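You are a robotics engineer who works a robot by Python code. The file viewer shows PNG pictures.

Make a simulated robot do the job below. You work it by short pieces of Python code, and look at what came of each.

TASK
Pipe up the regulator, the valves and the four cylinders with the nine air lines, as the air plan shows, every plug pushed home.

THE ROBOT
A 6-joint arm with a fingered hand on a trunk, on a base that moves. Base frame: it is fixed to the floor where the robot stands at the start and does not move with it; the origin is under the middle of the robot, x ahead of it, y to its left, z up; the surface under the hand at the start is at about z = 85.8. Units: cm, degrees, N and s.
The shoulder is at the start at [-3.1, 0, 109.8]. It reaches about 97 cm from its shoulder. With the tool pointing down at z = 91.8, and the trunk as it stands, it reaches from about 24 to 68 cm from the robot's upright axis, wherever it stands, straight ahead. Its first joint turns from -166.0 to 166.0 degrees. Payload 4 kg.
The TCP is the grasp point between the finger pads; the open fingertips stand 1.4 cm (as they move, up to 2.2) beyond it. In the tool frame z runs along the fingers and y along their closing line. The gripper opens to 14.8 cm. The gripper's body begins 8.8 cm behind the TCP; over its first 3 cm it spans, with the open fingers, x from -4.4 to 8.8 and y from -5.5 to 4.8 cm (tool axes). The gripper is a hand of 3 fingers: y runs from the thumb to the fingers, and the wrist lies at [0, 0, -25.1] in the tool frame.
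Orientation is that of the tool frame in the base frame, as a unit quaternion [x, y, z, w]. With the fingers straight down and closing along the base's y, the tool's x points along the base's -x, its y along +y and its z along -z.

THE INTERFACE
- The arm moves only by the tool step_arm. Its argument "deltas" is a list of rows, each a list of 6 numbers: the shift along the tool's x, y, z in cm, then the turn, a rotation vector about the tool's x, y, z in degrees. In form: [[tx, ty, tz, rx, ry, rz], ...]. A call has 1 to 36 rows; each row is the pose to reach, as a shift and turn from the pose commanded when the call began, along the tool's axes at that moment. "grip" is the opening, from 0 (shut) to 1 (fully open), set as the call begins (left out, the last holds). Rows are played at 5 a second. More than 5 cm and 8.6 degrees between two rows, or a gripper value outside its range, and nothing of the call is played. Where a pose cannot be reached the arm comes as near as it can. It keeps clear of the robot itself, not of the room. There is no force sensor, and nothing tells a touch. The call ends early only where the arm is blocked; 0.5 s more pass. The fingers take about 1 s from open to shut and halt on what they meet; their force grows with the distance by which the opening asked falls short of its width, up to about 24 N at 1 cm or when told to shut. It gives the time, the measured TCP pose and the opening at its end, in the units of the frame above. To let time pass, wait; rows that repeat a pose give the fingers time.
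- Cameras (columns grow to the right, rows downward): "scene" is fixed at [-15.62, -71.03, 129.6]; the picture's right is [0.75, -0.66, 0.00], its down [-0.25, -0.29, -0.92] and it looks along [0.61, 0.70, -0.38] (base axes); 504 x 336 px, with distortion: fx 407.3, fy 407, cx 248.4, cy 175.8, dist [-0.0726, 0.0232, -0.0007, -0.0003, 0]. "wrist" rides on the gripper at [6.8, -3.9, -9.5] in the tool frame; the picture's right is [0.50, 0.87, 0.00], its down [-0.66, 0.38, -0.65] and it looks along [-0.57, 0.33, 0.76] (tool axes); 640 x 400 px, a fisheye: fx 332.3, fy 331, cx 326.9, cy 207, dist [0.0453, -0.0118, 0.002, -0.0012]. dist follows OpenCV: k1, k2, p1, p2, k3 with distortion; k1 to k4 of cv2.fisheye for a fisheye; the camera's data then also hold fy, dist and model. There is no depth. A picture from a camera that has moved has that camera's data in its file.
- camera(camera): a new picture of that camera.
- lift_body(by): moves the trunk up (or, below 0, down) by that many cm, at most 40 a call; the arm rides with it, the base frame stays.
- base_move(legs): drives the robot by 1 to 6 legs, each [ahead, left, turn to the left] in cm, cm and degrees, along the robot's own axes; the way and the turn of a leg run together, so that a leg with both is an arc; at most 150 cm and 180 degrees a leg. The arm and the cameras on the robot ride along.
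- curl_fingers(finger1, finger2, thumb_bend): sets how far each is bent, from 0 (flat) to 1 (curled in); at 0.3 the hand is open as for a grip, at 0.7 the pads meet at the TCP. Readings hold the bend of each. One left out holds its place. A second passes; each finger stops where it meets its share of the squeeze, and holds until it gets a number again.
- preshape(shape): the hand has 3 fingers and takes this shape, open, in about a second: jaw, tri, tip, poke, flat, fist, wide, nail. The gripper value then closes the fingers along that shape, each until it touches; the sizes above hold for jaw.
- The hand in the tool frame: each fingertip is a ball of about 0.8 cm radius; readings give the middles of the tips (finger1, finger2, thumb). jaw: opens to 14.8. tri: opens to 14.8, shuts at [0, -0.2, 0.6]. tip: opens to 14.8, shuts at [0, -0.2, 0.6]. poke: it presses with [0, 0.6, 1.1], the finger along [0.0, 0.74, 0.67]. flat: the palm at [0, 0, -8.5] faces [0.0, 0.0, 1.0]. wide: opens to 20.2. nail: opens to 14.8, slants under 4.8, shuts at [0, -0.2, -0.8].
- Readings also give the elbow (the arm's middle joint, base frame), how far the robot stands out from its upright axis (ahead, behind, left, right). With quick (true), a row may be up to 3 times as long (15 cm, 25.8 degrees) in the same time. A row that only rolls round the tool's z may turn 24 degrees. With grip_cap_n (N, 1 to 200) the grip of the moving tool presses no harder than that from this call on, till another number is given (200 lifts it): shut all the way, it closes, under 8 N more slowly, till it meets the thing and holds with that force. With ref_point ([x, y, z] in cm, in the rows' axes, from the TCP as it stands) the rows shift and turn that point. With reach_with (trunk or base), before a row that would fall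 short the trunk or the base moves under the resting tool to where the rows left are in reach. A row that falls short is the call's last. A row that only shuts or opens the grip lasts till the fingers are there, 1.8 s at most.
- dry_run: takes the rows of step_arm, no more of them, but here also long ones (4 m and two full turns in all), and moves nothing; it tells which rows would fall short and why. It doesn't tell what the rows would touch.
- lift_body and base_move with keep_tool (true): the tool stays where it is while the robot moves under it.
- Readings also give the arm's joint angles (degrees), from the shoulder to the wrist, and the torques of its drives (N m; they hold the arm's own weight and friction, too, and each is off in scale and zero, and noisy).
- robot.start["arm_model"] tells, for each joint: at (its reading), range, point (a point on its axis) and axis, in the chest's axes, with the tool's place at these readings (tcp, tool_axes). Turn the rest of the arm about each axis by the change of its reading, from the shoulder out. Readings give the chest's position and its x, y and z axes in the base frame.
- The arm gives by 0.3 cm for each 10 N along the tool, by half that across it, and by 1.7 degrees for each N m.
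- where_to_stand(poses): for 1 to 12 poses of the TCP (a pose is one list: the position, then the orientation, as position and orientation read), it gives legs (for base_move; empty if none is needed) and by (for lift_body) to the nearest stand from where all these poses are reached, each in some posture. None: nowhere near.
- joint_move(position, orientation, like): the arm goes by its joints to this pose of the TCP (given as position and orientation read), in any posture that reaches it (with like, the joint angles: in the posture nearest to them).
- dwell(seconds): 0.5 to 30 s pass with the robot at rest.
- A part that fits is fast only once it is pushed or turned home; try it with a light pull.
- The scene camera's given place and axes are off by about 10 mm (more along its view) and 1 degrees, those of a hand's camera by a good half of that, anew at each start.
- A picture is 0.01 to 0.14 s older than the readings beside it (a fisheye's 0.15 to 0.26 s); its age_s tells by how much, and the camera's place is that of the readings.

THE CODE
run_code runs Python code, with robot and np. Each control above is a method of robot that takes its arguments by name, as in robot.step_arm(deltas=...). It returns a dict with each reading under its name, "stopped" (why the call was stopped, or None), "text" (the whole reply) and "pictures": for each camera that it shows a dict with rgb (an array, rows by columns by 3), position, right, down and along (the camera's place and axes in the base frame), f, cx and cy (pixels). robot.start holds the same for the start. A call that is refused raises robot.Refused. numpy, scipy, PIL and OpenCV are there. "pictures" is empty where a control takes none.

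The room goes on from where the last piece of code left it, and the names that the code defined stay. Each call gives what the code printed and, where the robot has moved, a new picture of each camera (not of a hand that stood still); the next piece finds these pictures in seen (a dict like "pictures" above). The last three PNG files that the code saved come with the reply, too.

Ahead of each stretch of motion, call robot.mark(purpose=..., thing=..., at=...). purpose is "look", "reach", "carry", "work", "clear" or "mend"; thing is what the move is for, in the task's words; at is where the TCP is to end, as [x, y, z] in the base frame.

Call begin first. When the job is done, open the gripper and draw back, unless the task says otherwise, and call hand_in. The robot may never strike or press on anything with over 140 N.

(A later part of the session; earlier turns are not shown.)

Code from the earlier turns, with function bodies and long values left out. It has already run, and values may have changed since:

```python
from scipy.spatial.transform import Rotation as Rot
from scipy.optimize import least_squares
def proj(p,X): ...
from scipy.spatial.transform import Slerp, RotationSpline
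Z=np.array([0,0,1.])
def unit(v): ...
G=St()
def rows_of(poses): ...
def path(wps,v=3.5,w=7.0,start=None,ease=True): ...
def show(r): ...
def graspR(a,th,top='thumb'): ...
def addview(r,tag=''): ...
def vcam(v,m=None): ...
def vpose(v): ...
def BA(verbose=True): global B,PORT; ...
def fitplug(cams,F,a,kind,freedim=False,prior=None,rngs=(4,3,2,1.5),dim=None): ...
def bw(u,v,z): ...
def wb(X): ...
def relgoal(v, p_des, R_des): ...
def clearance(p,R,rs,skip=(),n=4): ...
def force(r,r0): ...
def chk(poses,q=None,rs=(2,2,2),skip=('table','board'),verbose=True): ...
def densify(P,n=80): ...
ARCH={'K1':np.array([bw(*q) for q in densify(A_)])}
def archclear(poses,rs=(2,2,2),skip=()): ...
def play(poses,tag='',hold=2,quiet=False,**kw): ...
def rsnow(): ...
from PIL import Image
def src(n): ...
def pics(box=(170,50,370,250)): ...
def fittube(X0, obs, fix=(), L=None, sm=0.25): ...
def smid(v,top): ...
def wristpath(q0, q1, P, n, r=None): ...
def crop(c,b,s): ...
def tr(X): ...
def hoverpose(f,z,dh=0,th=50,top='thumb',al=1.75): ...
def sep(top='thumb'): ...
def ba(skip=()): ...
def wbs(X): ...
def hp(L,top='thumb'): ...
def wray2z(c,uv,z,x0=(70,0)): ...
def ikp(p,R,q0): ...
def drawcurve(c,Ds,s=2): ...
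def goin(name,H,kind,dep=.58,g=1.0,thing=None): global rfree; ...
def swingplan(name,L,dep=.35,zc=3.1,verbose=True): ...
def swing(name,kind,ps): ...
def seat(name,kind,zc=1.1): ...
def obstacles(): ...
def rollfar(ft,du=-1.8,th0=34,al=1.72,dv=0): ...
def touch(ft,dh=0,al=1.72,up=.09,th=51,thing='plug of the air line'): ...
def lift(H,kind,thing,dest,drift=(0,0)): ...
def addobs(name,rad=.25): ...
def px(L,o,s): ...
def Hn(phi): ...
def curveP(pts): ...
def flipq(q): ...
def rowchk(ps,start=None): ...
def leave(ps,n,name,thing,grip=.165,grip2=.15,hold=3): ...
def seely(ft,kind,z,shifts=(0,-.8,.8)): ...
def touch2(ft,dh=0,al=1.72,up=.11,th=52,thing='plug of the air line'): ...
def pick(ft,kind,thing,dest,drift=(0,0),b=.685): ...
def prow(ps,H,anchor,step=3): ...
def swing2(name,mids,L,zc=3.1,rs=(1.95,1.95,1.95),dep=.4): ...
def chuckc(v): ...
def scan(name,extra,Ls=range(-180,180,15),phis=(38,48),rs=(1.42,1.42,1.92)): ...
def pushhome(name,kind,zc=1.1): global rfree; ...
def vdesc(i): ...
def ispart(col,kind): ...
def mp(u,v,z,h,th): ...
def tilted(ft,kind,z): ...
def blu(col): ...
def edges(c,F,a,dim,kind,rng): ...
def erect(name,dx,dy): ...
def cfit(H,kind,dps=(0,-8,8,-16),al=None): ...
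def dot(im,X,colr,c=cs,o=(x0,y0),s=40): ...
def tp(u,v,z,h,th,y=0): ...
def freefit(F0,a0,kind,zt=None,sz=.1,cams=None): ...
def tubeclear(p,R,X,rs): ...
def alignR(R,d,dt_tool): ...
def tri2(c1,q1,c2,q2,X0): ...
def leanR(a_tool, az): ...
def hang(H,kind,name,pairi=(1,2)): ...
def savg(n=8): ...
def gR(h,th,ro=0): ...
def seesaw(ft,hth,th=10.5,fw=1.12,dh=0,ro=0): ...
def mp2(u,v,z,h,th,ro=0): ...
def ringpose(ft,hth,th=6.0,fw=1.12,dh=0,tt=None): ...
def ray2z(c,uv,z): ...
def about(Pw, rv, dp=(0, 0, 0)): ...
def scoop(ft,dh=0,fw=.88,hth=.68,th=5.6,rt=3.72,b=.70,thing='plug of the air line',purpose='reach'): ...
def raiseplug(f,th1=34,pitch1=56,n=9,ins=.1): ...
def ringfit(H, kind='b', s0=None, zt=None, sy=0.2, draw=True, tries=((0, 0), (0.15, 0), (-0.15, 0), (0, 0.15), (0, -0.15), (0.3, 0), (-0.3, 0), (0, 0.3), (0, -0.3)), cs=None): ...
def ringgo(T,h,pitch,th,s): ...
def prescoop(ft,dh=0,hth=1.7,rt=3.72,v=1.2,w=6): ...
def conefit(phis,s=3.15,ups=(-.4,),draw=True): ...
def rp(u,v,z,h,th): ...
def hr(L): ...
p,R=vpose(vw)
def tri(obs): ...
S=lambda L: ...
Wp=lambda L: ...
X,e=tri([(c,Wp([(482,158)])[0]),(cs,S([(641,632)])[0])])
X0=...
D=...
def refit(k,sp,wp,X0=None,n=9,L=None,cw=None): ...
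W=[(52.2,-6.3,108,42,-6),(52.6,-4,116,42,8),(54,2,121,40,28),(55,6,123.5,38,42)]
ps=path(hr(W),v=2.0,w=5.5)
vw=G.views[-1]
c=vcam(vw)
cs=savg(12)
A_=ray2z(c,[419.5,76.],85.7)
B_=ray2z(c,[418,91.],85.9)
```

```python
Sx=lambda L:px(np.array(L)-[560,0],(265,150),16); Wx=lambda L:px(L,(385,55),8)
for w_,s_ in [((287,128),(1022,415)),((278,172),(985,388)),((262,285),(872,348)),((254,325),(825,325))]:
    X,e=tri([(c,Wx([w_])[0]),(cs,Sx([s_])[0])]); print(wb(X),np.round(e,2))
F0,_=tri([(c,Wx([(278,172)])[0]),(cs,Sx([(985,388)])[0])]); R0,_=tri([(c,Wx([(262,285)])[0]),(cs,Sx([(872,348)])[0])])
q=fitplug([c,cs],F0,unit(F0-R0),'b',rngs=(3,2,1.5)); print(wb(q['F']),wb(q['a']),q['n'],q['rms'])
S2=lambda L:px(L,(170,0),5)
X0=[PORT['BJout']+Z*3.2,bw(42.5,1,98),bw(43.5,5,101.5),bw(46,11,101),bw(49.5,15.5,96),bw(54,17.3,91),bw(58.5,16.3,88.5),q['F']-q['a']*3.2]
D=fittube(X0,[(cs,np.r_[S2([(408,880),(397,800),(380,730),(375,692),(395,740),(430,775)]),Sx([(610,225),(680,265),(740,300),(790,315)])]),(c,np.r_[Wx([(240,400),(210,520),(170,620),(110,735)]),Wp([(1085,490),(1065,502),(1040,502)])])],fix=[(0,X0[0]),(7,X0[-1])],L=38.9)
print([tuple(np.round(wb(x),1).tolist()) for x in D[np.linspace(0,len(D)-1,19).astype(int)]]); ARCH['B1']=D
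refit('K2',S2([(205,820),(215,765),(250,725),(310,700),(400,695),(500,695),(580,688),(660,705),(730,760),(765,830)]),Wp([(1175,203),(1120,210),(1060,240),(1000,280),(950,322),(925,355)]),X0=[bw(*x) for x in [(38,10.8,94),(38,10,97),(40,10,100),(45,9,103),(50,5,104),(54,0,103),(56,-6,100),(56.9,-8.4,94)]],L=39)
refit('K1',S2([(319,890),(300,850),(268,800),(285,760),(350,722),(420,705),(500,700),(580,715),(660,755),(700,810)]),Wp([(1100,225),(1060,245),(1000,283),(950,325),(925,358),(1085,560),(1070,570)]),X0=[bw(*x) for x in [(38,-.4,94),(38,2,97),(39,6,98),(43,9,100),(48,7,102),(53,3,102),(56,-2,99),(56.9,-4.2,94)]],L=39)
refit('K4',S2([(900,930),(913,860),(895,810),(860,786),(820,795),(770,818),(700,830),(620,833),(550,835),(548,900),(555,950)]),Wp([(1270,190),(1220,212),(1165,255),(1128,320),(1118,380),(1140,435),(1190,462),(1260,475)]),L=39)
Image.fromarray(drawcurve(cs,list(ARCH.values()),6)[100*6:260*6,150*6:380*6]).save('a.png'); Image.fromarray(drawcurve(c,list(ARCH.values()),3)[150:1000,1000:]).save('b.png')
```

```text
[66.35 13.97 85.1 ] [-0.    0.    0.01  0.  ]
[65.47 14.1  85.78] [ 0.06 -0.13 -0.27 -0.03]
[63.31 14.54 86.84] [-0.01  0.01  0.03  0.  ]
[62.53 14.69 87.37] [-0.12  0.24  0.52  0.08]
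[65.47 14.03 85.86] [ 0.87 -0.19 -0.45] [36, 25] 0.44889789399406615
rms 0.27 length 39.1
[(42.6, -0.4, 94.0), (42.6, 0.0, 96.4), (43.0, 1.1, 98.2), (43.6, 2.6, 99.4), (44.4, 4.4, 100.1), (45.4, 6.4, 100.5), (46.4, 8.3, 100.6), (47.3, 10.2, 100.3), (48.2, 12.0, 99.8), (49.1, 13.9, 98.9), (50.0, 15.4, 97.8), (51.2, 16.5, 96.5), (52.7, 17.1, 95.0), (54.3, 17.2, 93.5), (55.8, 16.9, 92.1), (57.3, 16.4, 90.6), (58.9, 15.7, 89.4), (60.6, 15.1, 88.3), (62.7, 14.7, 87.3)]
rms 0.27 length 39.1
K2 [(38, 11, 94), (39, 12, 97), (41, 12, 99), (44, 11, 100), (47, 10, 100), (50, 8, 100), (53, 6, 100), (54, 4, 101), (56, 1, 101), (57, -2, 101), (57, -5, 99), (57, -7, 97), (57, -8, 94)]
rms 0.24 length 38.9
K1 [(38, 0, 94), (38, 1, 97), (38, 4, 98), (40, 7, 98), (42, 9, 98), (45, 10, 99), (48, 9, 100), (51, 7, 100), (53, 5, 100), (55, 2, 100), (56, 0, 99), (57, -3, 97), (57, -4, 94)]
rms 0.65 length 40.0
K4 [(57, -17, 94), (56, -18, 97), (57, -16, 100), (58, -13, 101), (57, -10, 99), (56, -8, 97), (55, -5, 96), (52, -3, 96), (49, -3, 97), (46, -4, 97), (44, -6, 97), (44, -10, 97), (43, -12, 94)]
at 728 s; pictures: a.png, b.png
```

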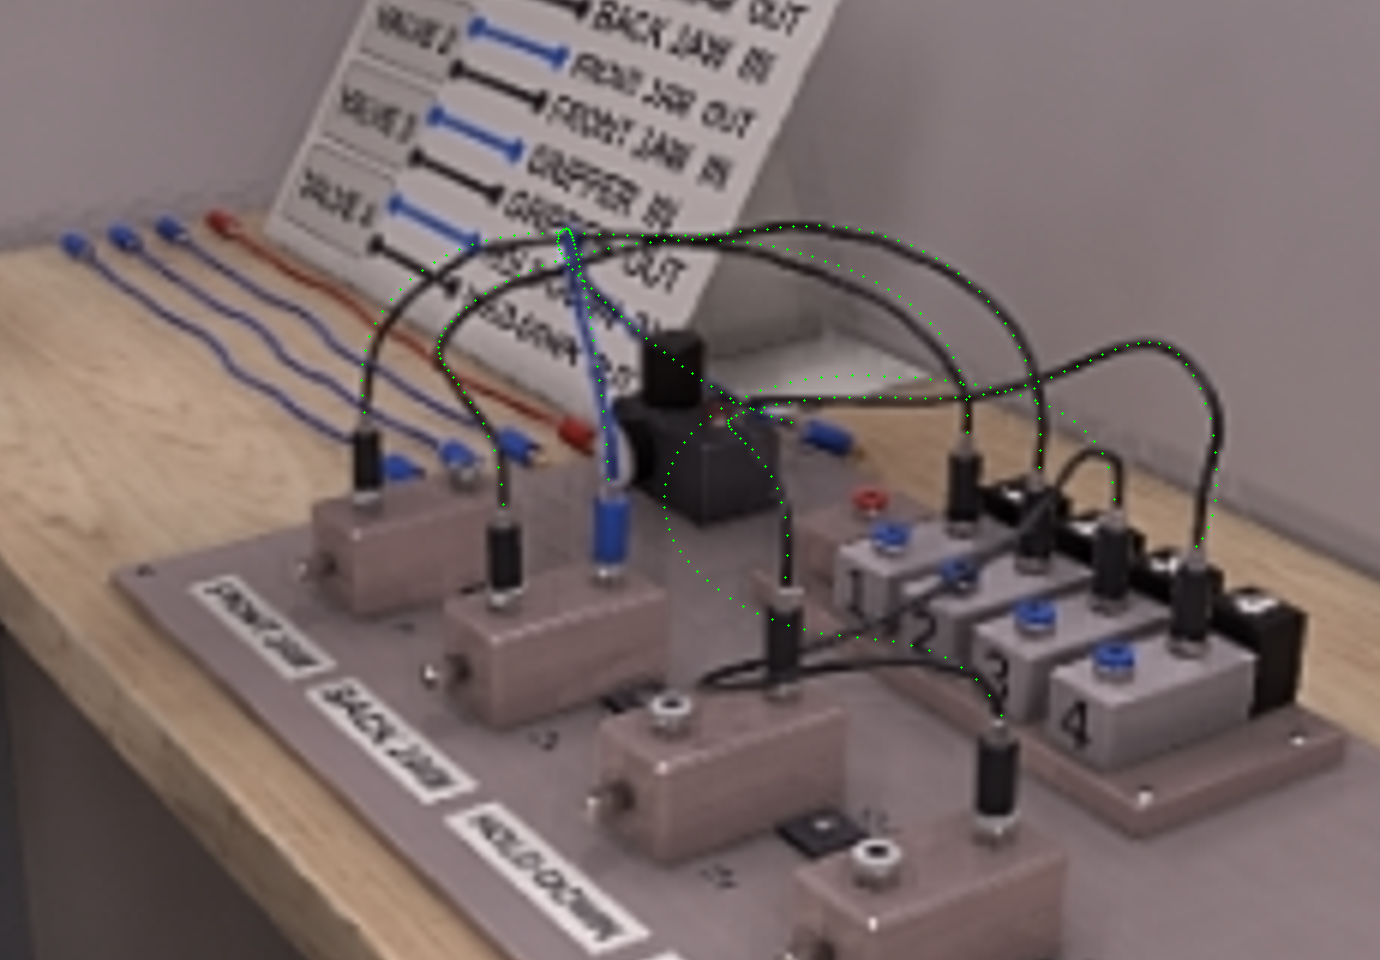

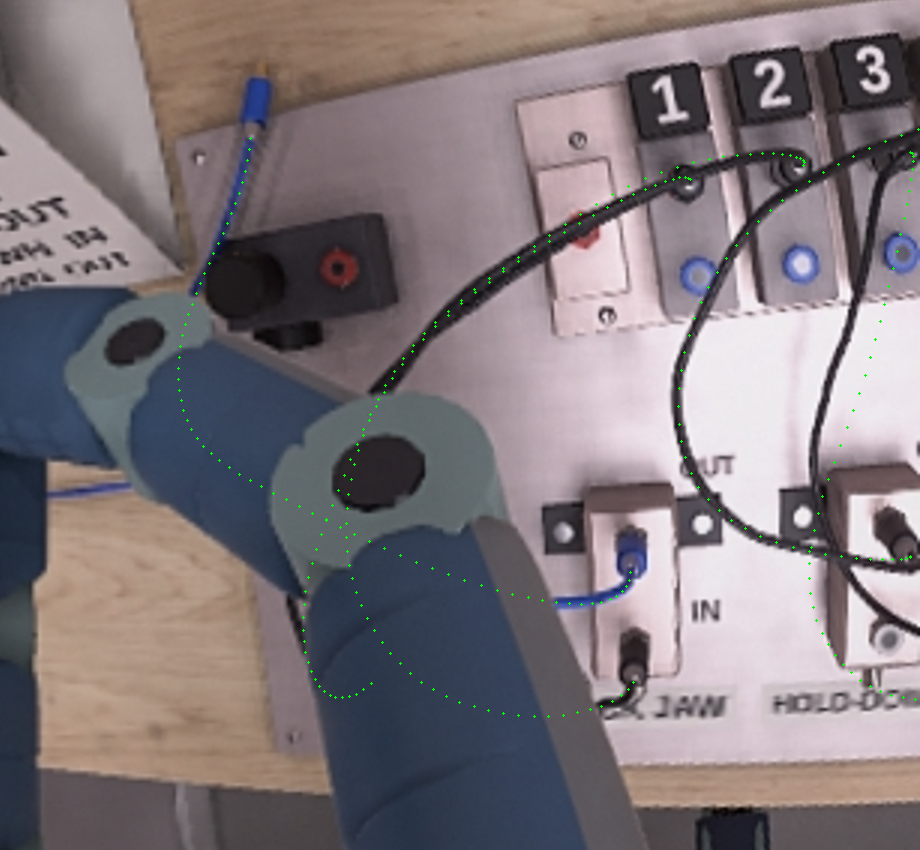

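```python
fq=dict(q)
def conepose(f,th,s=3.0,up=-.3,dh=0,yf=.42):
    a=f['a']; a0=unit([a[0],a[1],0]); l=np.cross(Z,a0); u_=np.cross(a,l); R=graspR(Rot.from_euler('z',dh,degrees=True).apply(a0),th)
    return f['F']-a*s+u_*up-R.apply([0,yf,.6]),R
for th in (5,10,15,20,25):
    p,R=conepose(fq,th); qq=ikp(p,R,[-3,50,0,60,0,60,-160]); print(th,np.round(qq),clearance(p,R,(2.2,2.2,2.2),n=4),archclear([(p,R)],skip=('B1',))[0])
```

```text
5 [  -4.   56.    0.   69.   -4.   46. -151.    0.] [(-0.7, 'f2.0', 'sign'), (0.23, 'f1.2', 'board'), (1.03, 'f1.2', 'table'), (1.04, 'f1.1', 'REG')] (7.4, 'palm', 'K2', 0)
10 [  -5.   53.    0.   76.   -8.   38. -147.    0.] [(-0.78, 'f2.0', 'sign'), (0.17, 'f1.2', 'board'), (0.68, 'f1.1', 'REG'), (0.97, 'f1.2', 'table')] (6.7, 'palm', 'K2', 0)
15 [  -6.   51.    0.   81.  -15.   31. -140.    0.] [(-0.85, 'f2.0', 'sign'), (0.11, 'f1.2', 'board'), (0.31, 'f1.0', 'REG'), (0.59, 'f1.0', 'knob')] (6.1, 'palm', 'K2', 0)
20 [  -7.   50.    0.   86.  -25.   24. -129.    0.] [(-0.93, 'f2.0', 'sign'), (-0.12, 'f1.0', 'REG'), (-0.12, 'f1.0', 'knob'), (0.05, 'f1.2', 'board')] (5.6, 'palm', 'K2', 0)
25 [  -8.   49.    0.   90.  -42.   19. -112.    0.] [(-0.99, 'f2.0', 'sign'), (-0.65, 'f1.0', 'knob'), (-0.56, 'f1.0', 'REG'), (-0.0, 'f1.2', 'board')] (5.2, 'palm', 'K1', 0)
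at 728 s; pictures: none, as the robot has not moved
```

```python
def conepose(f,th,s=3.0,up=-.3,dh=0,ro=0,yf=.42):
    a=f['a']; a0=unit([a[0],a[1],0]); l=np.cross(Z,a0); u_=np.cross(a,l); a1=Rot.from_euler('z',dh,degrees=True).apply(a0); R=Rot.from_rotvec(a1*np.radians(ro))*graspR(a1,th)
    return f['F']-a*s+u_*up-R.apply([0,yf,.6]),R
for th,ro,dh in [(8,0,0),(8,6,0),(8,9,0),(8,9,5),(8,12,5),(12,9,5)]:
    p,R=conepose(fq,th,s=3.1,up=-.25,ro=ro,dh=dh); qq=ikp(p,R,[-3,50,0,60,0,60,-160]); print(th,ro,dh,np.round(qq[4:7]),clearance(p,R,(1.75,1.75,3.),n=4))
A_=ray2z(c,Wp([(790,281)])[0],85.0); B_=ray2z(c,Wp([(742,53)])[0],85.0); print('sign foot',wb(A_),wb(B_))
X,e=tri([(c,Wp([(497,23)])[0]),(cs,S2([(0,0)])[0])]) if False else (None,None)
X,e=tri([(c,Wp([(497,23)])[0]),(cs,S2([(645,397)])[0])]); print('sign top right',wb(X),e)
```

```text
8 0 0 [  -6.   41. -149.] [(-0.47, 'f2.0', 'sign'), (0.31, 'f1.2', 'board'), (1.01, 'f1.1', 'REG'), (1.11, 'f1.2', 'table')]
8 6 0 [   3.   36. -157.] [(-0.01, 'f2.0', 'sign'), (0.15, 'f1.2', 'board'), (0.68, 'f1.0', 'REG'), (0.95, 'f1.2', 'table')]
8 9 0 [   9.   34. -163.] [(0.08, 'f1.2', 'board'), (0.23, 'f2.0', 'sign'), (0.52, 'f1.0', 'REG'), (0.88, 'f1.2', 'table')]
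8 9 5 [  10.   35. -169.] [(0.08, 'f1.2', 'board'), (0.4, 'f2.0', 'sign'), (0.85, 'f1.0', 'REG'), (0.88, 'f1.2', 'table')]
8 12 5 [  16.   34. -175.] [(-0.0, 'f1.2', 'board'), (0.65, 'f2.0', 'sign'), (0.73, 'f1.0', 'REG'), (0.8, 'f1.2', 'table')]
12 9 5 [   9.   29. -168.] [(0.05, 'f1.2', 'board'), (0.33, 'f2.0', 'sign'), (0.51, 'f1.0', 'REG'), (0.85, 'f1.2', 'table')]
sign foot [56.85 20.49 85.  ] [75.82 20.3  85.  ]
sign top right [ 71.56  20.04 111.68] [-0.02  0.05  0.15  0.02]
at 728 s; pictures: none, as the robot has not moved
```

```python
pt,Rt=conepose(fq,8,s=3.1,up=-.25,ro=8,dh=2); ph=pt+bw(.3,-.6,2.6); pm=pt+bw(-.5,-3,15)
qa=np.array(G.r['joint angles']); qm=ikp(pm,Rt,[-3,50,0,60,0,40,-160])[:7]; print(np.round(qm))
ps=wristpath(qa,qm,curveP([G.p,(G.p+pm)/2+bw(1,0,1),pm]),21); ps=ps+path([(ph,Rt)],v=2.4,start=ps[-1]); rowchk(ps); Q=chk(ps,rs=(1.75,1.75,3)); print(archclear(ps,skip=('B1',))[:2],archclear(ps)[:1])
robot.mark(purpose='mend',thing='tail plug of the first blue line',at=pt.tolist())
r=robot.curl_fingers(finger1=.65,finger2=.65,thumb_bend=.58); G.r=r
play(ps,tag='hover',hold=3,quick=True)
fq=freefit(fq['F'],fq['a'],'b',zt=85.25,sz=.15); pics((200,60,400,260)); print(rsnow())
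```

```text
[   1.   38.    0.   78.    7.   49. -164.]
max row 2.1 cm 15.7 deg
rows 28 end q [  -1.   50.    0.   78.    7.   38. -164.] min margin [148.  68.  99.  42. 120.  66.   8.] min q6 38 max step 14 err 0.02 clear ((0.81, 'f2.0', 'sign'), 27)
[(4.9, 'f1.0', 'K2', 22), (5.1, 'f1.0', 'K1', 23)] [(1.5, 'f2.2', 'B1', 27)]
t 735.2 pos [64.66, 3.23, 90.29] err [-0.04  0.02  0.02] rot err [-0.11  0.2  -0.11] gap 2.86 stopped None
  tips [[1.5, 0.94, 0.61], [-1.36, 0.78, 0.66], [-0.01, -3.22, 0.64]] bend [0.65, 0.65, 0.57] 
  q [-1.2, 50.4, 0.0, 77.2, 7.1, 38.1, -163.4] tau [0.24, -24.94, -0.12, -6.11, 0.04, -0.31, 0.01]
tip [66.31 13.94 85.18] axis [ 0.86 -0.15 -0.49] [49] 0.32 phi 52.6 skew 3.2 | along -4.23 up 1.96 side -0.21 n [49] rms 0.32
[1.77 1.57 3.22]
at 735 s; pictures: scene, wrist, a.png, w.png, s.png
```

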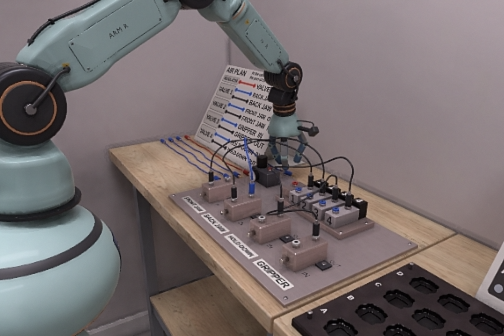

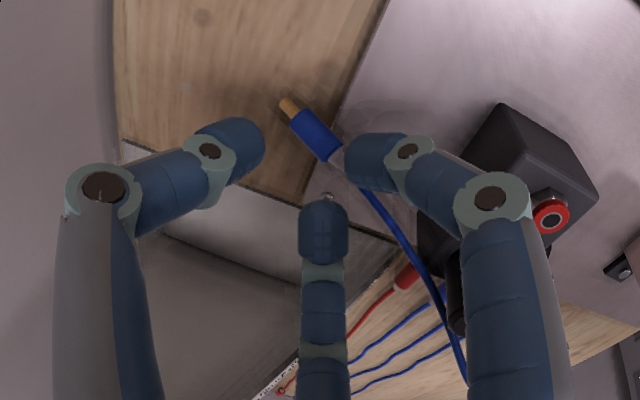

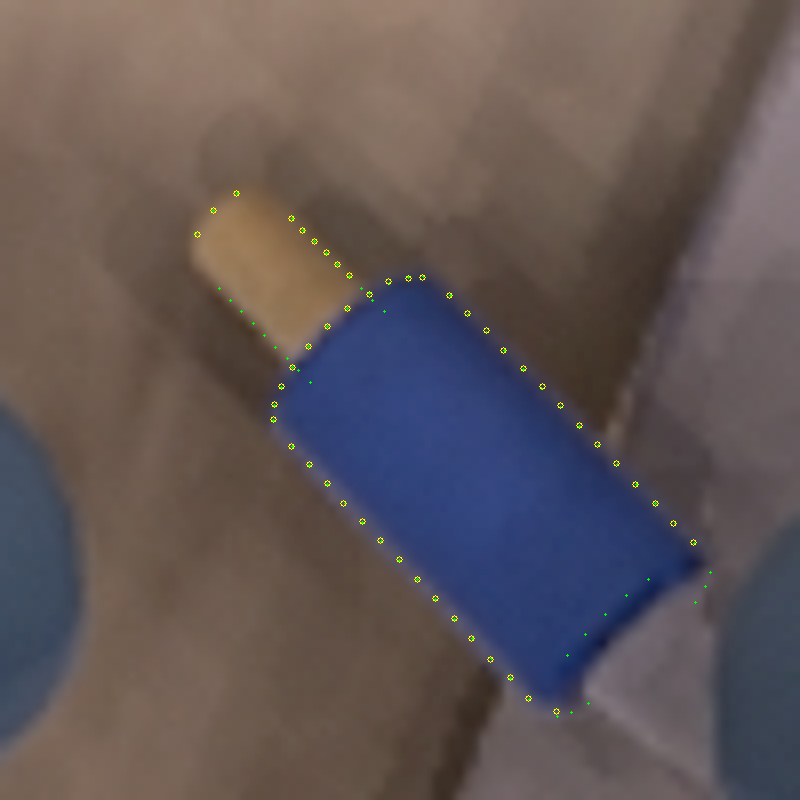

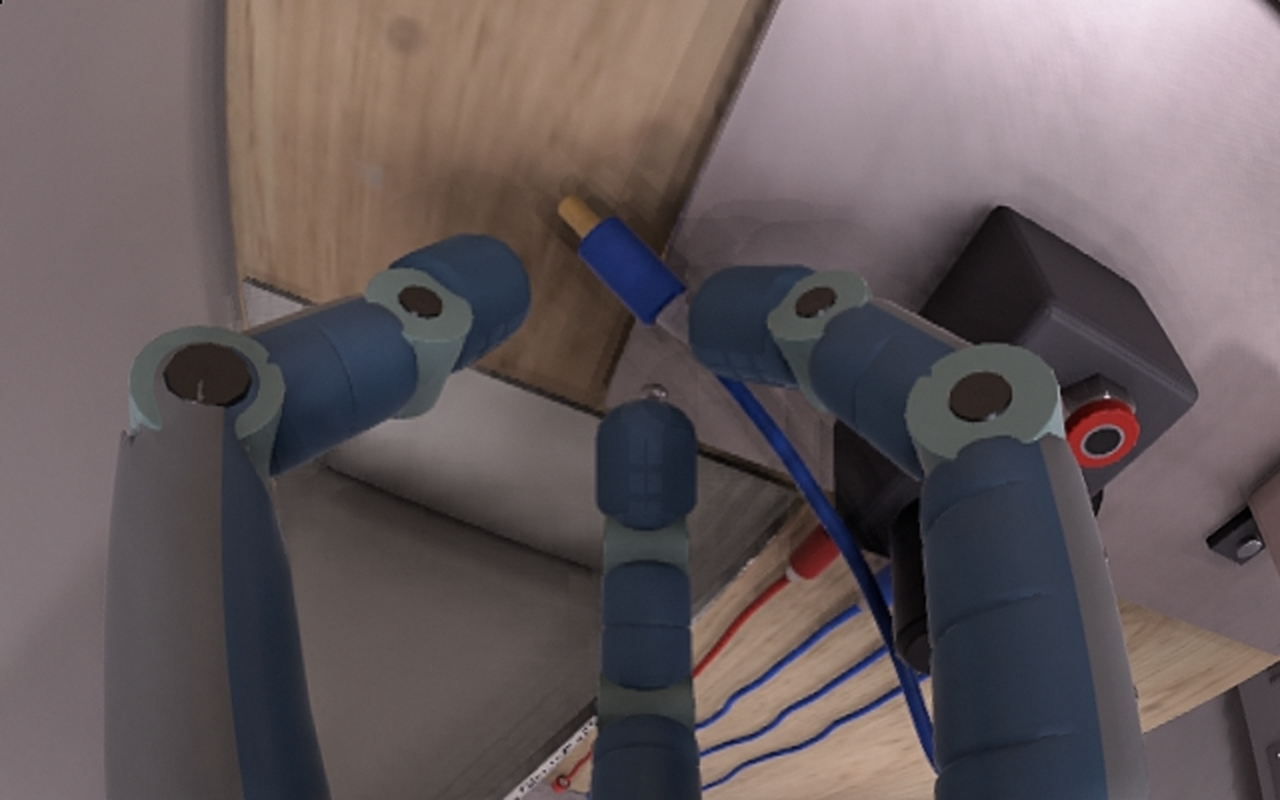

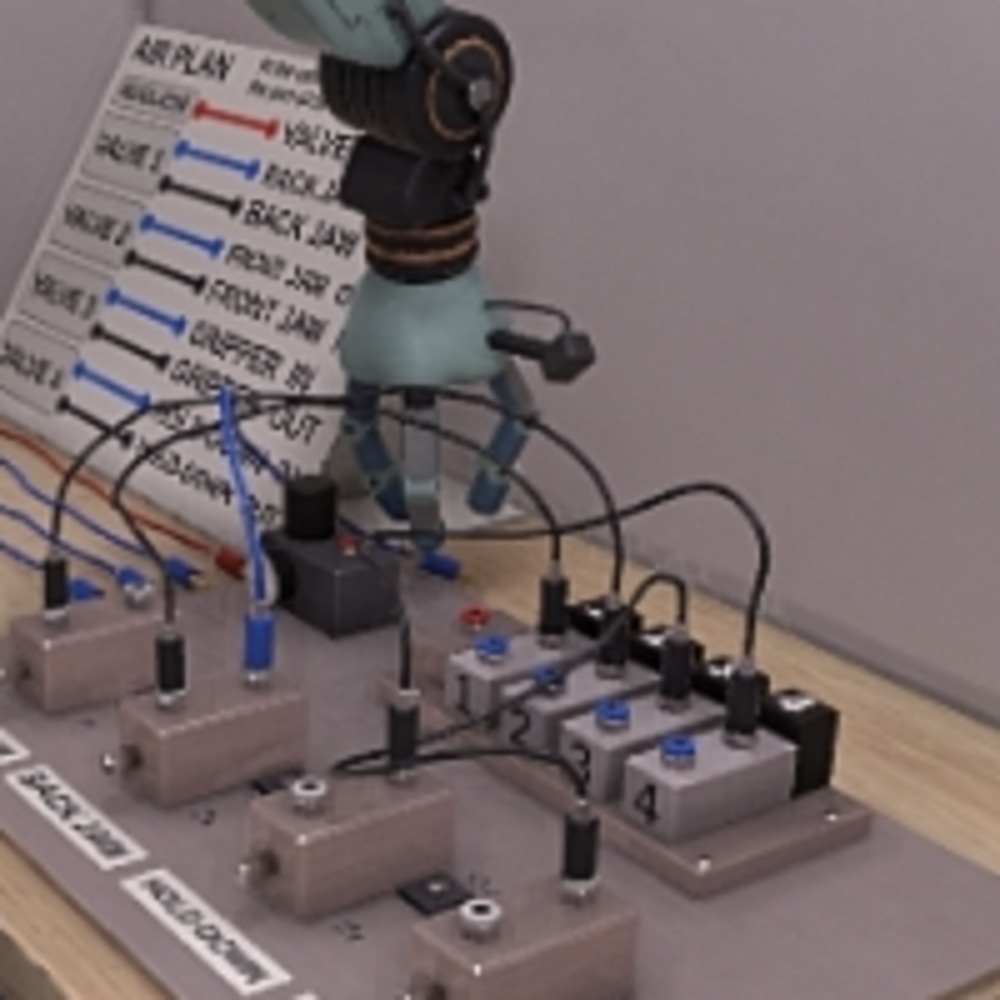

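```python
vw=G.views[-1]; r0=G.r; pg=relgoal(vw,*conepose(fq,8,s=3.02,up=-.3,ro=7.5,dh=0)); print(wb(pg[0]-G.p)); print(clearance(*pg,(1.7,1.7,3.2),n=4))
robot.mark(purpose='reach',thing='tail plug of the first blue line',at=pg[0].tolist())
play(path([(pg[0]+Z*1.4+bw(0,-.15,0),pg[1]),(pg[0]+Z*.4,pg[1]),pg],v=.6,w=3),tag='beside',hold=2); print(force(G.r,r0))
fq=freefit(fq['F'],fq['a'],'b',zt=85.2,sz=.1); vw=G.views[-1]; p,R=vpose(vw); print([np.round(wb(p+R.apply(t)),2) for t in vw['tips']])
print(wb(conepose(fq,8,s=3.02,up=-.3,ro=7.5)[0]-p))
```

```text
[-0.4   0.49 -2.63]
[(0.09, 'f1.2', 'board'), (0.38, 'f2.0', 'sign'), (0.7, 'f1.0', 'REG'), (0.89, 'f1.2', 'table')]
t 736.9 pos [64.39, 3.87, 87.73] err [0.   0.11 0.08] rot err [-0.12  0.4  -0.05] gap 2.86 stopped None
  tips [[1.5, 0.94, 0.61], [-1.36, 0.78, 0.66], [-0.01, -3.22, 0.64]] bend [0.65, 0.65, 0.57] 
  q [-1.9, 52.9, 0.0, 77.2, 6.7, 36.0, -163.5] tau [0.27, -24.24, 0.03, -5.89, 0.01, -0.34, -0.03]
[-0.33  0.02  1.2 ]
tip [66.44 13.86 85.2 ] axis [ 0.88 -0.21 -0.43] [56] 0.46 phi 57.0 skew 6.7 | along -3.47 up -0.38 side -0.17 n [56] rms 0.46
[array([61.83, 13.37, 86.7 ]), array([62.48, 16.14, 87.05]), array([66.14, 14.08, 87.43])]
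[ 0.02  0.03 -0.22]
at 737 s; pictures: scene, wrist, a.png
```

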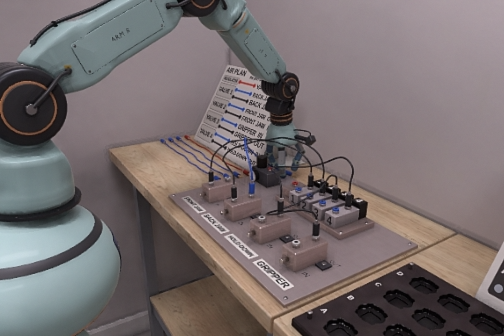

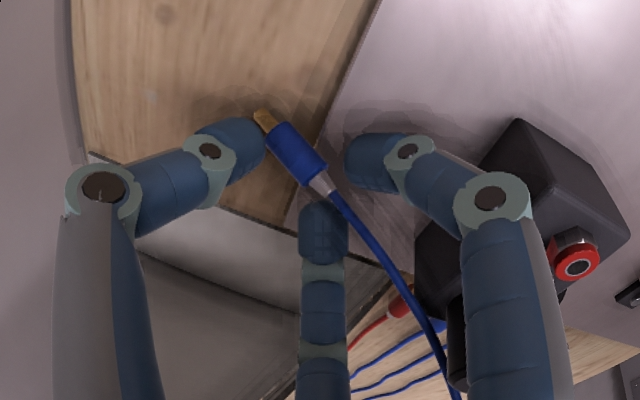

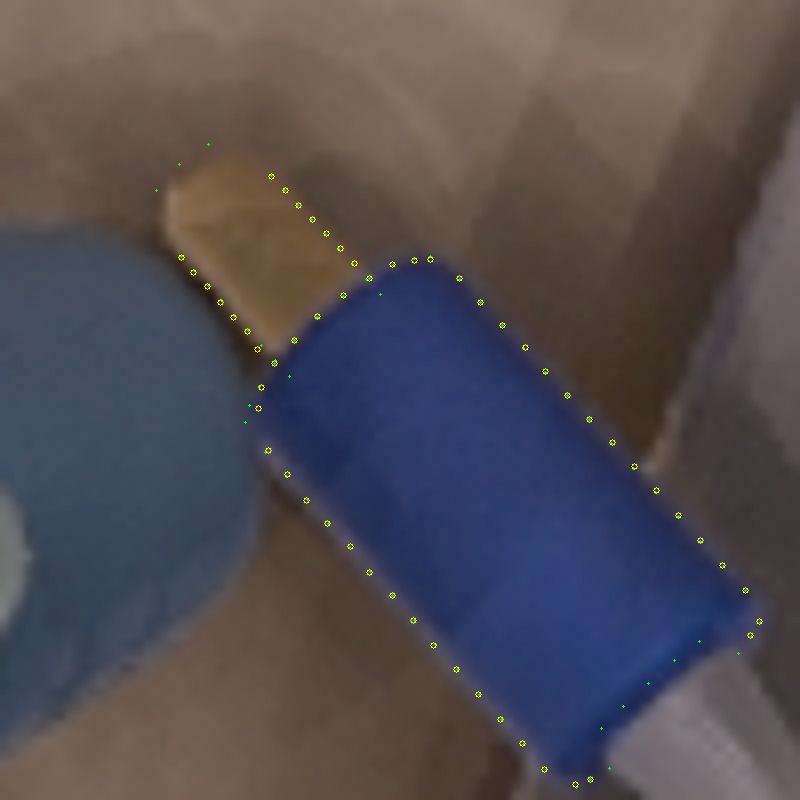

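```python
play([(G.p-Z*.12+bw(-.04,-.04,0),G.R)],tag='low',hold=1,quiet=True); print(force(G.r,r0))
r=robot.curl_fingers(finger1=.70,finger2=.70); G.r=r; show(r); v=addview(r,'pinch'); print(sep())
fq=freefit(fq['F'],fq['a'],'b',zt=85.2,sz=.1)
```

```text
[0.09 0.25 0.41]
t 738.9 pos [64.2, 3.89, 87.48] err [-0.14  0.17 -0.05] rot err [-0.12  0.4  -0.05] gap 1.99 stopped None
  tips [[0.6, 0.19, 0.52], [-0.47, 0.42, 0.64], [-0.01, -3.22, 0.64]] bend [0.71, 0.71, 0.57] 
  q [-1.8, 52.9, 0.0, 77.4, 6.8, 35.8, -163.6] tau [-0.06, -24.72, 0.01, -6.08, -0.02, -0.32, 0.01]
1.1
tip [66.57 14.16 85.18] axis [ 0.79 -0.08 -0.61] [31] 0.25 phi 44.6 skew 1.3 | along -3.07 up -1.10 side -0.18 n [31] rms 0.25
at 739 s; pictures: scene, wrist, a.png
```

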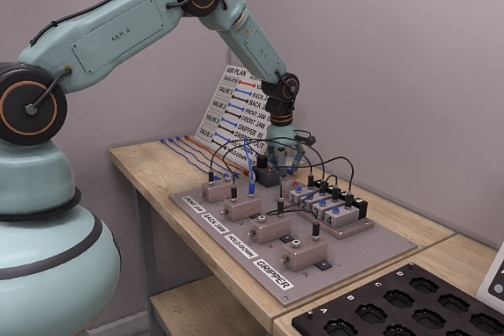

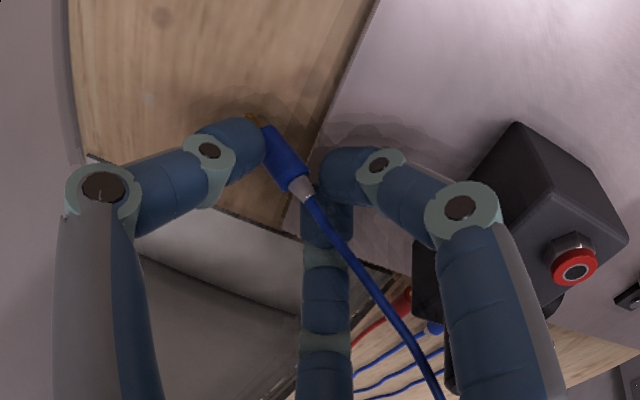

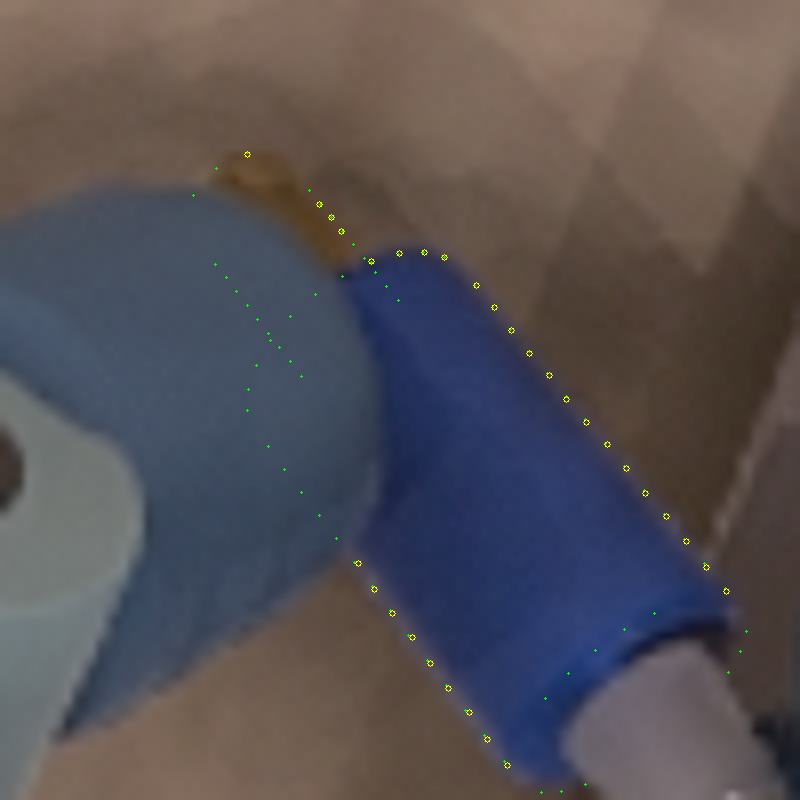

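```python
def raiseplug(f,th1=34,pitch1=56,n=9,ins=.1,ro=0,dh=0):
    vw=G.views[-1]; p,R=vpose(vw); mt=smid(vw,'thumb'); M=p+R.apply(mt); T=f['F']+f['a']*1.2
    a0=unit([f['a'][0],f['a'][1],0]); l=np.cross(Z,a0); p0=np.degrees(np.arcsin(-f['a'][2])); a1=Rot.from_euler('z',dh,degrees=True).apply(a0)
    R1=Rot.from_rotvec(a1*np.radians(ro))*graspR(a1,th1); sl=Slerp([0,1],Rot.concatenate([R,R1])); out=[]; w=np.ones(n); w[0]=w[-1]=.55
    for s in np.cumsum(w)/w.sum():
        d=Rot.from_rotvec(l*np.radians((pitch1-p0)*s)).apply(M-T); d*=1-ins*s/np.linalg.norm(d); Rs=sl(s)
        out.append(relgoal(vw,T+d-Rs.apply(mt),Rs))
    print('M end',wb(T+d)); return out
ps=raiseplug(fq,th1=24,pitch1=63,n=7,ins=.3,ro=5,dh=-4); rowchk(ps); chk(ps,rs=(1,1,3.2),skip=()); print([clearance(*x,(1,1,3.2),('board','table'),n=2) for x in ps[::2]])
```

```text
M end [63.86 14.47 88.26]
max row 0.3 cm 2.7 deg
rows 7 end q [  -5.   47.    0.   91.  -24.   15. -133.] min margin [159.  66.  99.  56. 140.  82.   9.] min q6 15 max step 8 err 0.00 clear ((0.25, 'f1.2', 'board'), 0)
[[(0.72, 'f2.0', 'sign'), (0.86, 'f1.0', 'REG')], [(0.61, 'f2.0', 'sign'), (1.06, 'f1.0', 'REG')], [(0.52, 'f2.0', 'sign'), (1.27, 'f1.0', 'REG')], [(0.45, 'f2.0', 'sign'), (1.2, 'f1.0', 'knob')]]
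at 739 s; pictures: none, as the robot has not moved
```

```python
robot.mark(purpose='reach',thing='tail plug of the first blue line',at=ps[-1][0].tolist())
r=robot.step_arm(deltas=rows_of(ps)); G.p,G.R=ps[-1][0].copy(),ps[-1][1]; pw=r['pictures']['wrist']; print(r['stopped'])
r=robot.curl_fingers(finger1=.70,finger2=.70,thumb_bend=.70); G.r=r; show(r); v=addview(r,'clamp')
H=ringfit(dict(F=np.array([0,-.6,3.7]),a=unit([0,-.15,1])),zt=85.2,s0=(3.2,.5)); Image.fromarray(np.hstack([crop(pw,(230,90,400,260),4),crop(v['w'],(230,90,400,260),4)])).save('b.png')
```

```text
Traceback (most recent call last):
  File "code551", line 3, in <module>
    r=robot.step_arm(deltas=rows_of(ps)); G.p,G.R=ps[-1][0].copy(),ps[-1][1]; pw=r['pictures']['wrist']; print(r['stopped'])
                                                                                 ~~~~~~~~~~~~~^^^^^^^^^
KeyError: 'wrist'
at 741 s; pictures: scene, wrist
```

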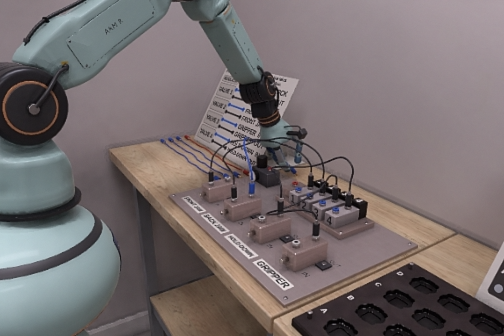

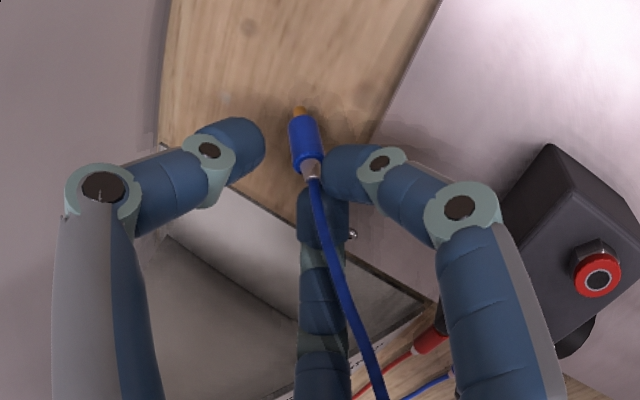

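```python
G.r=r; v=addview(r,'raise'); H=ringfit(dict(F=np.array([0,-1.2,3.7]),a=unit([0,-.2,1])),zt=85.2,sy=2,draw=False)
r=robot.curl_fingers(finger1=.70,finger2=.70,thumb_bend=.70); G.r=r; show(r); r=robot.dwell(seconds=.5); v=addview(r,'clamp'); show(r)
H=ringfit(dict(F=np.array([0,-.6,3.7]),a=unit([0,-.15,1])),zt=85.2,s0=(3.2,.5))
```

```text
s 2.78 tool a [-0.   -0.16  0.99] tilt 9.3 | tip [67.18 14.07 85.16] axis [ 0.56 -0.01 -0.83] [32] rms 0.38 ring [-0.04 -1.33  0.64]
t 742.3 pos [65.46, 3.55, 88.92] err [-0.   0.1 -0. ] rot err [0.15 0.09 0.04] gap 0.0 stopped None
  tips [[0.9, 0.6, 0.87], [-0.94, 0.61, 0.87], [0.01, -0.11, 0.5]] bend [0.68, 0.67, 0.7] 
  q [-5.1, 47.8, 0.0, 90.0, -22.7, 14.9, -133.9] tau [-0.14, -22.36, 0.13, -5.28, -0.08, -0.31, -0.01]
t 742.8 pos [65.45, 3.56, 88.87] err [-0.01  0.11 -0.05] rot err [ 0.22  0.25 -0.11] gap 0.0 stopped None
  tips [[0.76, 0.38, 0.72], [-0.87, 0.33, 0.6], [0.02, -0.4, 0.42]] bend [0.69, 0.69, 0.71] 
  q [-5.1, 47.9, 0.0, 89.9, -22.5, 15.0, -134.1] tau [-0.05, -23.31, 0.0, -5.98, -0.01, -0.41, -0.01]
s 2.88 tool a [ 0.04 -0.59  0.81] tilt 36.4 | tip [66.91 14.15 85.26] axis [ 0.86 -0.14 -0.5 ] [30] rms 1.10 ring [-0.06  0.41  0.58]
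at 743 s; pictures: scene, wrist, a.png
```

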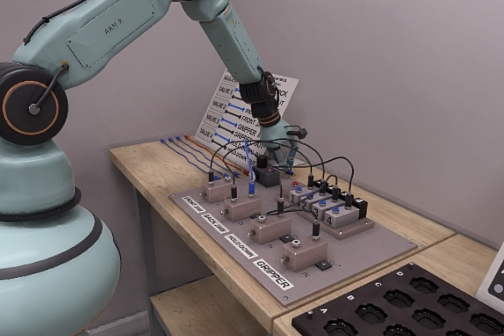

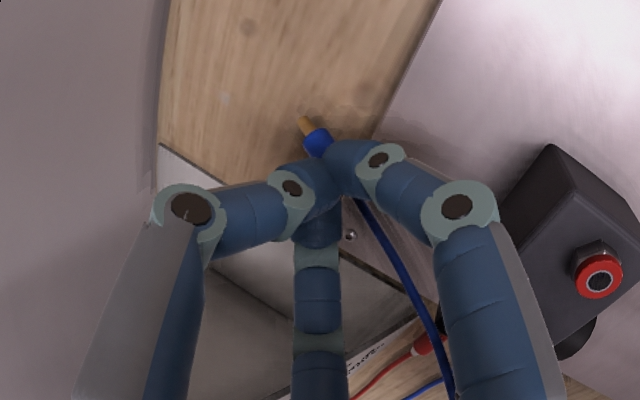

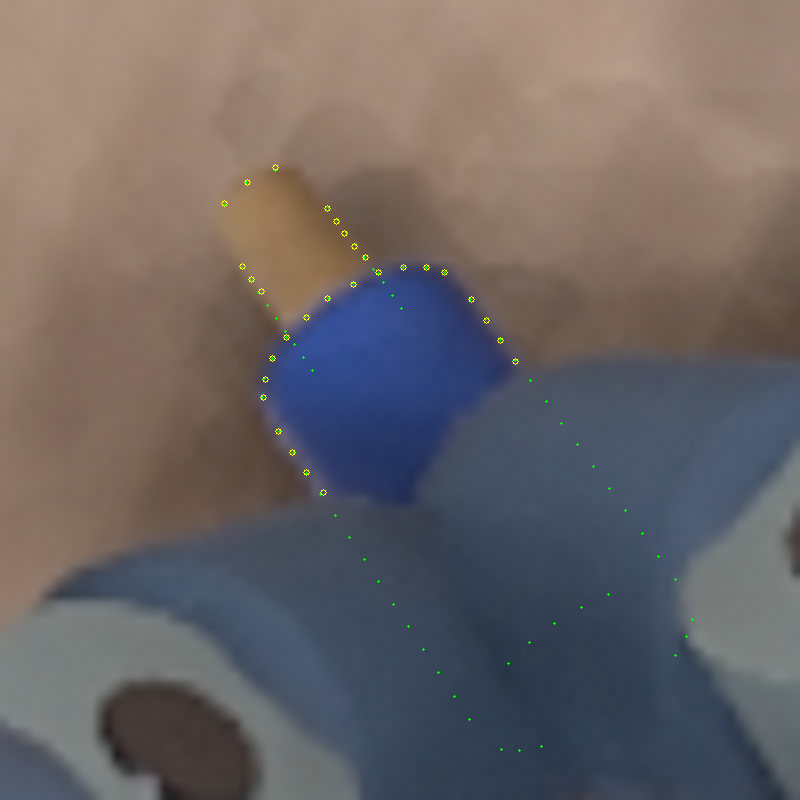

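```python
robot.mark(purpose='mend',thing='tail plug of the first blue line',at=G.p.tolist())
r=robot.curl_fingers(finger1=.652,finger2=.652,thumb_bend=.56); G.r=r; show(r); v=addview(r,'open')
fq=freefit(bw(65.9,14.3,85.85),unit(bw(.86,-.14,-.5)),'b',zt=85.2,sz=.1)
```

```text
t 743.8 pos [65.45, 3.56, 88.88] err [-0.01  0.11 -0.04] rot err [ 0.22  0.25 -0.11] gap 2.95 stopped None
  tips [[1.5, 0.86, 0.55], [-1.47, 0.81, 0.57], [-0.04, -3.48, 0.58]] bend [0.65, 0.65, 0.56] 
  q [-5.1, 47.9, 0.0, 89.9, -22.5, 15.0, -134.1] tau [0.03, -23.33, 0.05, -5.74, -0.12, -0.44, 0.04]
tip [66.96 14.22 85.15] axis [ 0.87 -0.15 -0.48] [46] 0.32 phi 37.5 skew 2.5 | along -3.22 up 0.86 side -0.06 n [46] rms 0.32
at 744 s; pictures: scene, wrist, a.png
```

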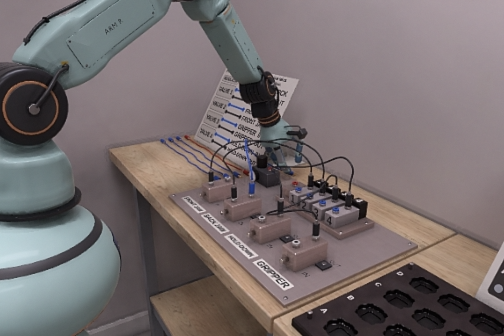

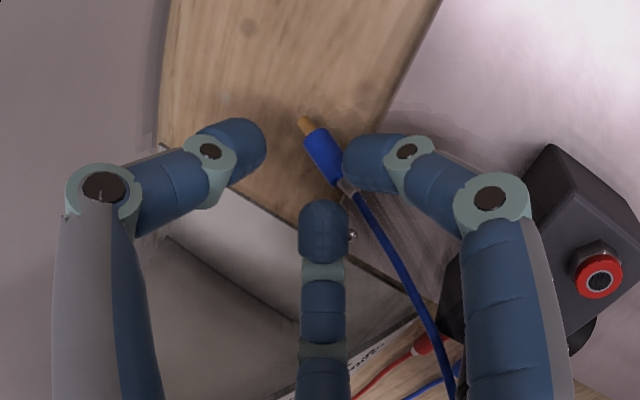

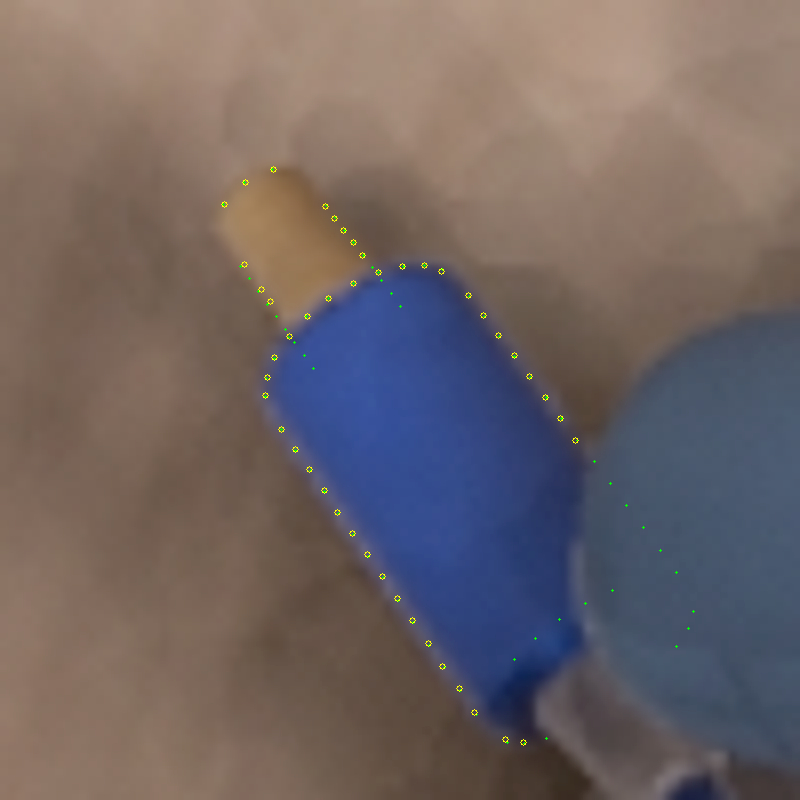

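```python
vw=G.views[-1]; r0=G.r; pg=relgoal(vw,*conepose(fq,11,s=3.55,up=-.08,ro=6,dh=-2)); print(wb(pg[0]-G.p)); print(clearance(*pg,(1.7,1.7,3.4),n=4))
robot.mark(purpose='reach',thing='tail plug of the first blue line',at=pg[0].tolist())
play(path([(pg[0]+Z*.45,pg[1]),pg],v=.5,w=4),tag='beside',hold=2)
fq=freefit(fq['F'],fq['a'],'b',zt=85.17,sz=.1); p,R=vpose(G.views[-1]); d=conepose(fq,11,s=3.55,up=-.08,ro=6,dh=-2)[0]-p; print(wb(d))
```

```text
[-0.94  0.27 -0.84]
[(-0.01, 'f2.0', 'sign'), (0.53, 'f1.2', 'board'), (0.83, 'f1.0', 'REG'), (1.33, 'f1.2', 'table')]
t 745.5 pos [64.54, 4.03, 88.05] err [-0.04  0.16 -0.03] rot err [0.22 0.08 0.09] gap 2.98 stopped None
  tips [[1.5, 0.86, 0.55], [-1.47, 0.81, 0.57], [-0.04, -3.48, 0.58]] bend [0.65, 0.65, 0.56] 
  q [-3.2, 51.5, 0.0, 79.7, 1.3, 32.0, -156.4] tau [-0.16, -24.86, -0.07, -5.91, -0.06, -0.38, 0.04]
tip [66.99 14.14 85.12] axis [ 0.89 -0.21 -0.41] [50] 0.47 phi 54.8 skew 4.2 | along -3.96 up 0.05 side -0.24 n [50] rms 0.47
[-0.04  0.21 -0.31]
at 746 s; pictures: scene, wrist, a.png
```

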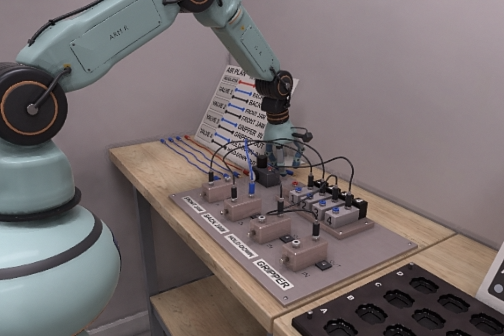

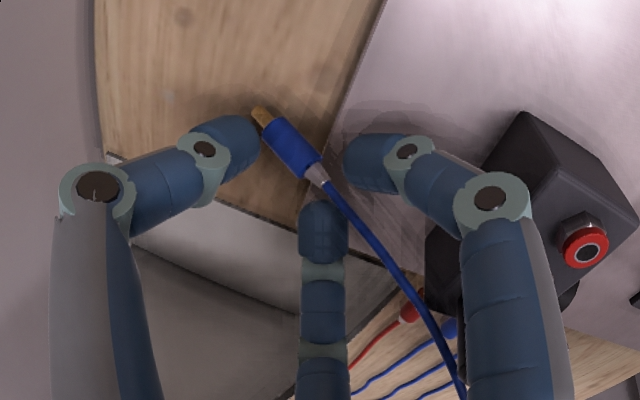

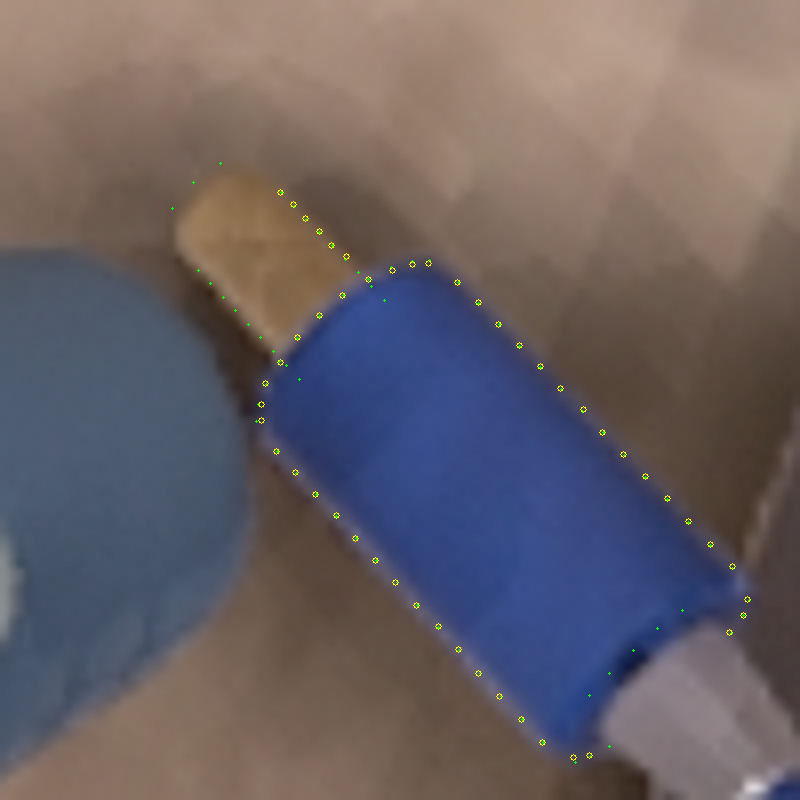

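```python
play([(G.p-Z*.12,G.R)],tag='low',hold=1,quiet=True)
r=robot.curl_fingers(finger1=.697,finger2=.697); G.r=r; show(r); v=addview(r,'pinch'); print(sep())
Hc=conefit((45,55),s=3.55,ups=(-.1,))
if 1.55<sep()<2.1:
    robot.mark(purpose='carry',thing='tail plug of the first blue line',at=(PORT['v1b']+Z*5).tolist())
    play([(G.p+bw(.1*k,-.35*k,dz),G.R) for k,dz in [(0,.4),(.5,1.0),(1.5,1.8),(3,2.8)]],tag='lift',hold=1); print(sep()); Hc=conefit((35,45,55),s=3.55,ups=(-.1,))
```

```text
t 746.9 pos [64.63, 4.01, 87.99] err [0.05 0.14 0.03] rot err [0.22 0.08 0.09] gap 2.52 stopped None
  tips [[0.89, 0.46, 0.49], [-0.99, 0.53, 0.65], [-0.04, -3.48, 0.58]] bend [0.68, 0.68, 0.56] 
  q [-3.2, 51.6, 0.0, 79.7, 1.2, 31.9, -156.4] tau [0.15, -24.57, 0.22, -5.98, -0.04, -0.37, 0.02]
1.89
phi 51.0 skew 0.6 | along -3.73 up -0.11 side 0.16 n [51] rms 0.48 axis pt [ 0.12 -0.14  0.95]
t 748.2 pos [64.76, 2.95, 90.76] err [0.06 0.16 0.  ] rot err [0.22 0.08 0.09] gap 2.53 stopped None
  tips [[0.89, 0.46, 0.49], [-0.99, 0.53, 0.65], [-0.04, -3.48, 0.58]] bend [0.68, 0.68, 0.56] 
  q [-2.1, 48.9, 0.0, 79.7, 1.7, 34.5, -157.8] tau [-0.01, -23.75, 0.14, -6.88, -0.14, -0.25, 0.08]
1.89
phi 36.2 skew -0.1 | along -3.77 up -0.09 side 0.15 n [52] rms 0.43 axis pt [ 0.1  -0.03  1.14]
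at 748 s; pictures: scene, wrist, a.png
```

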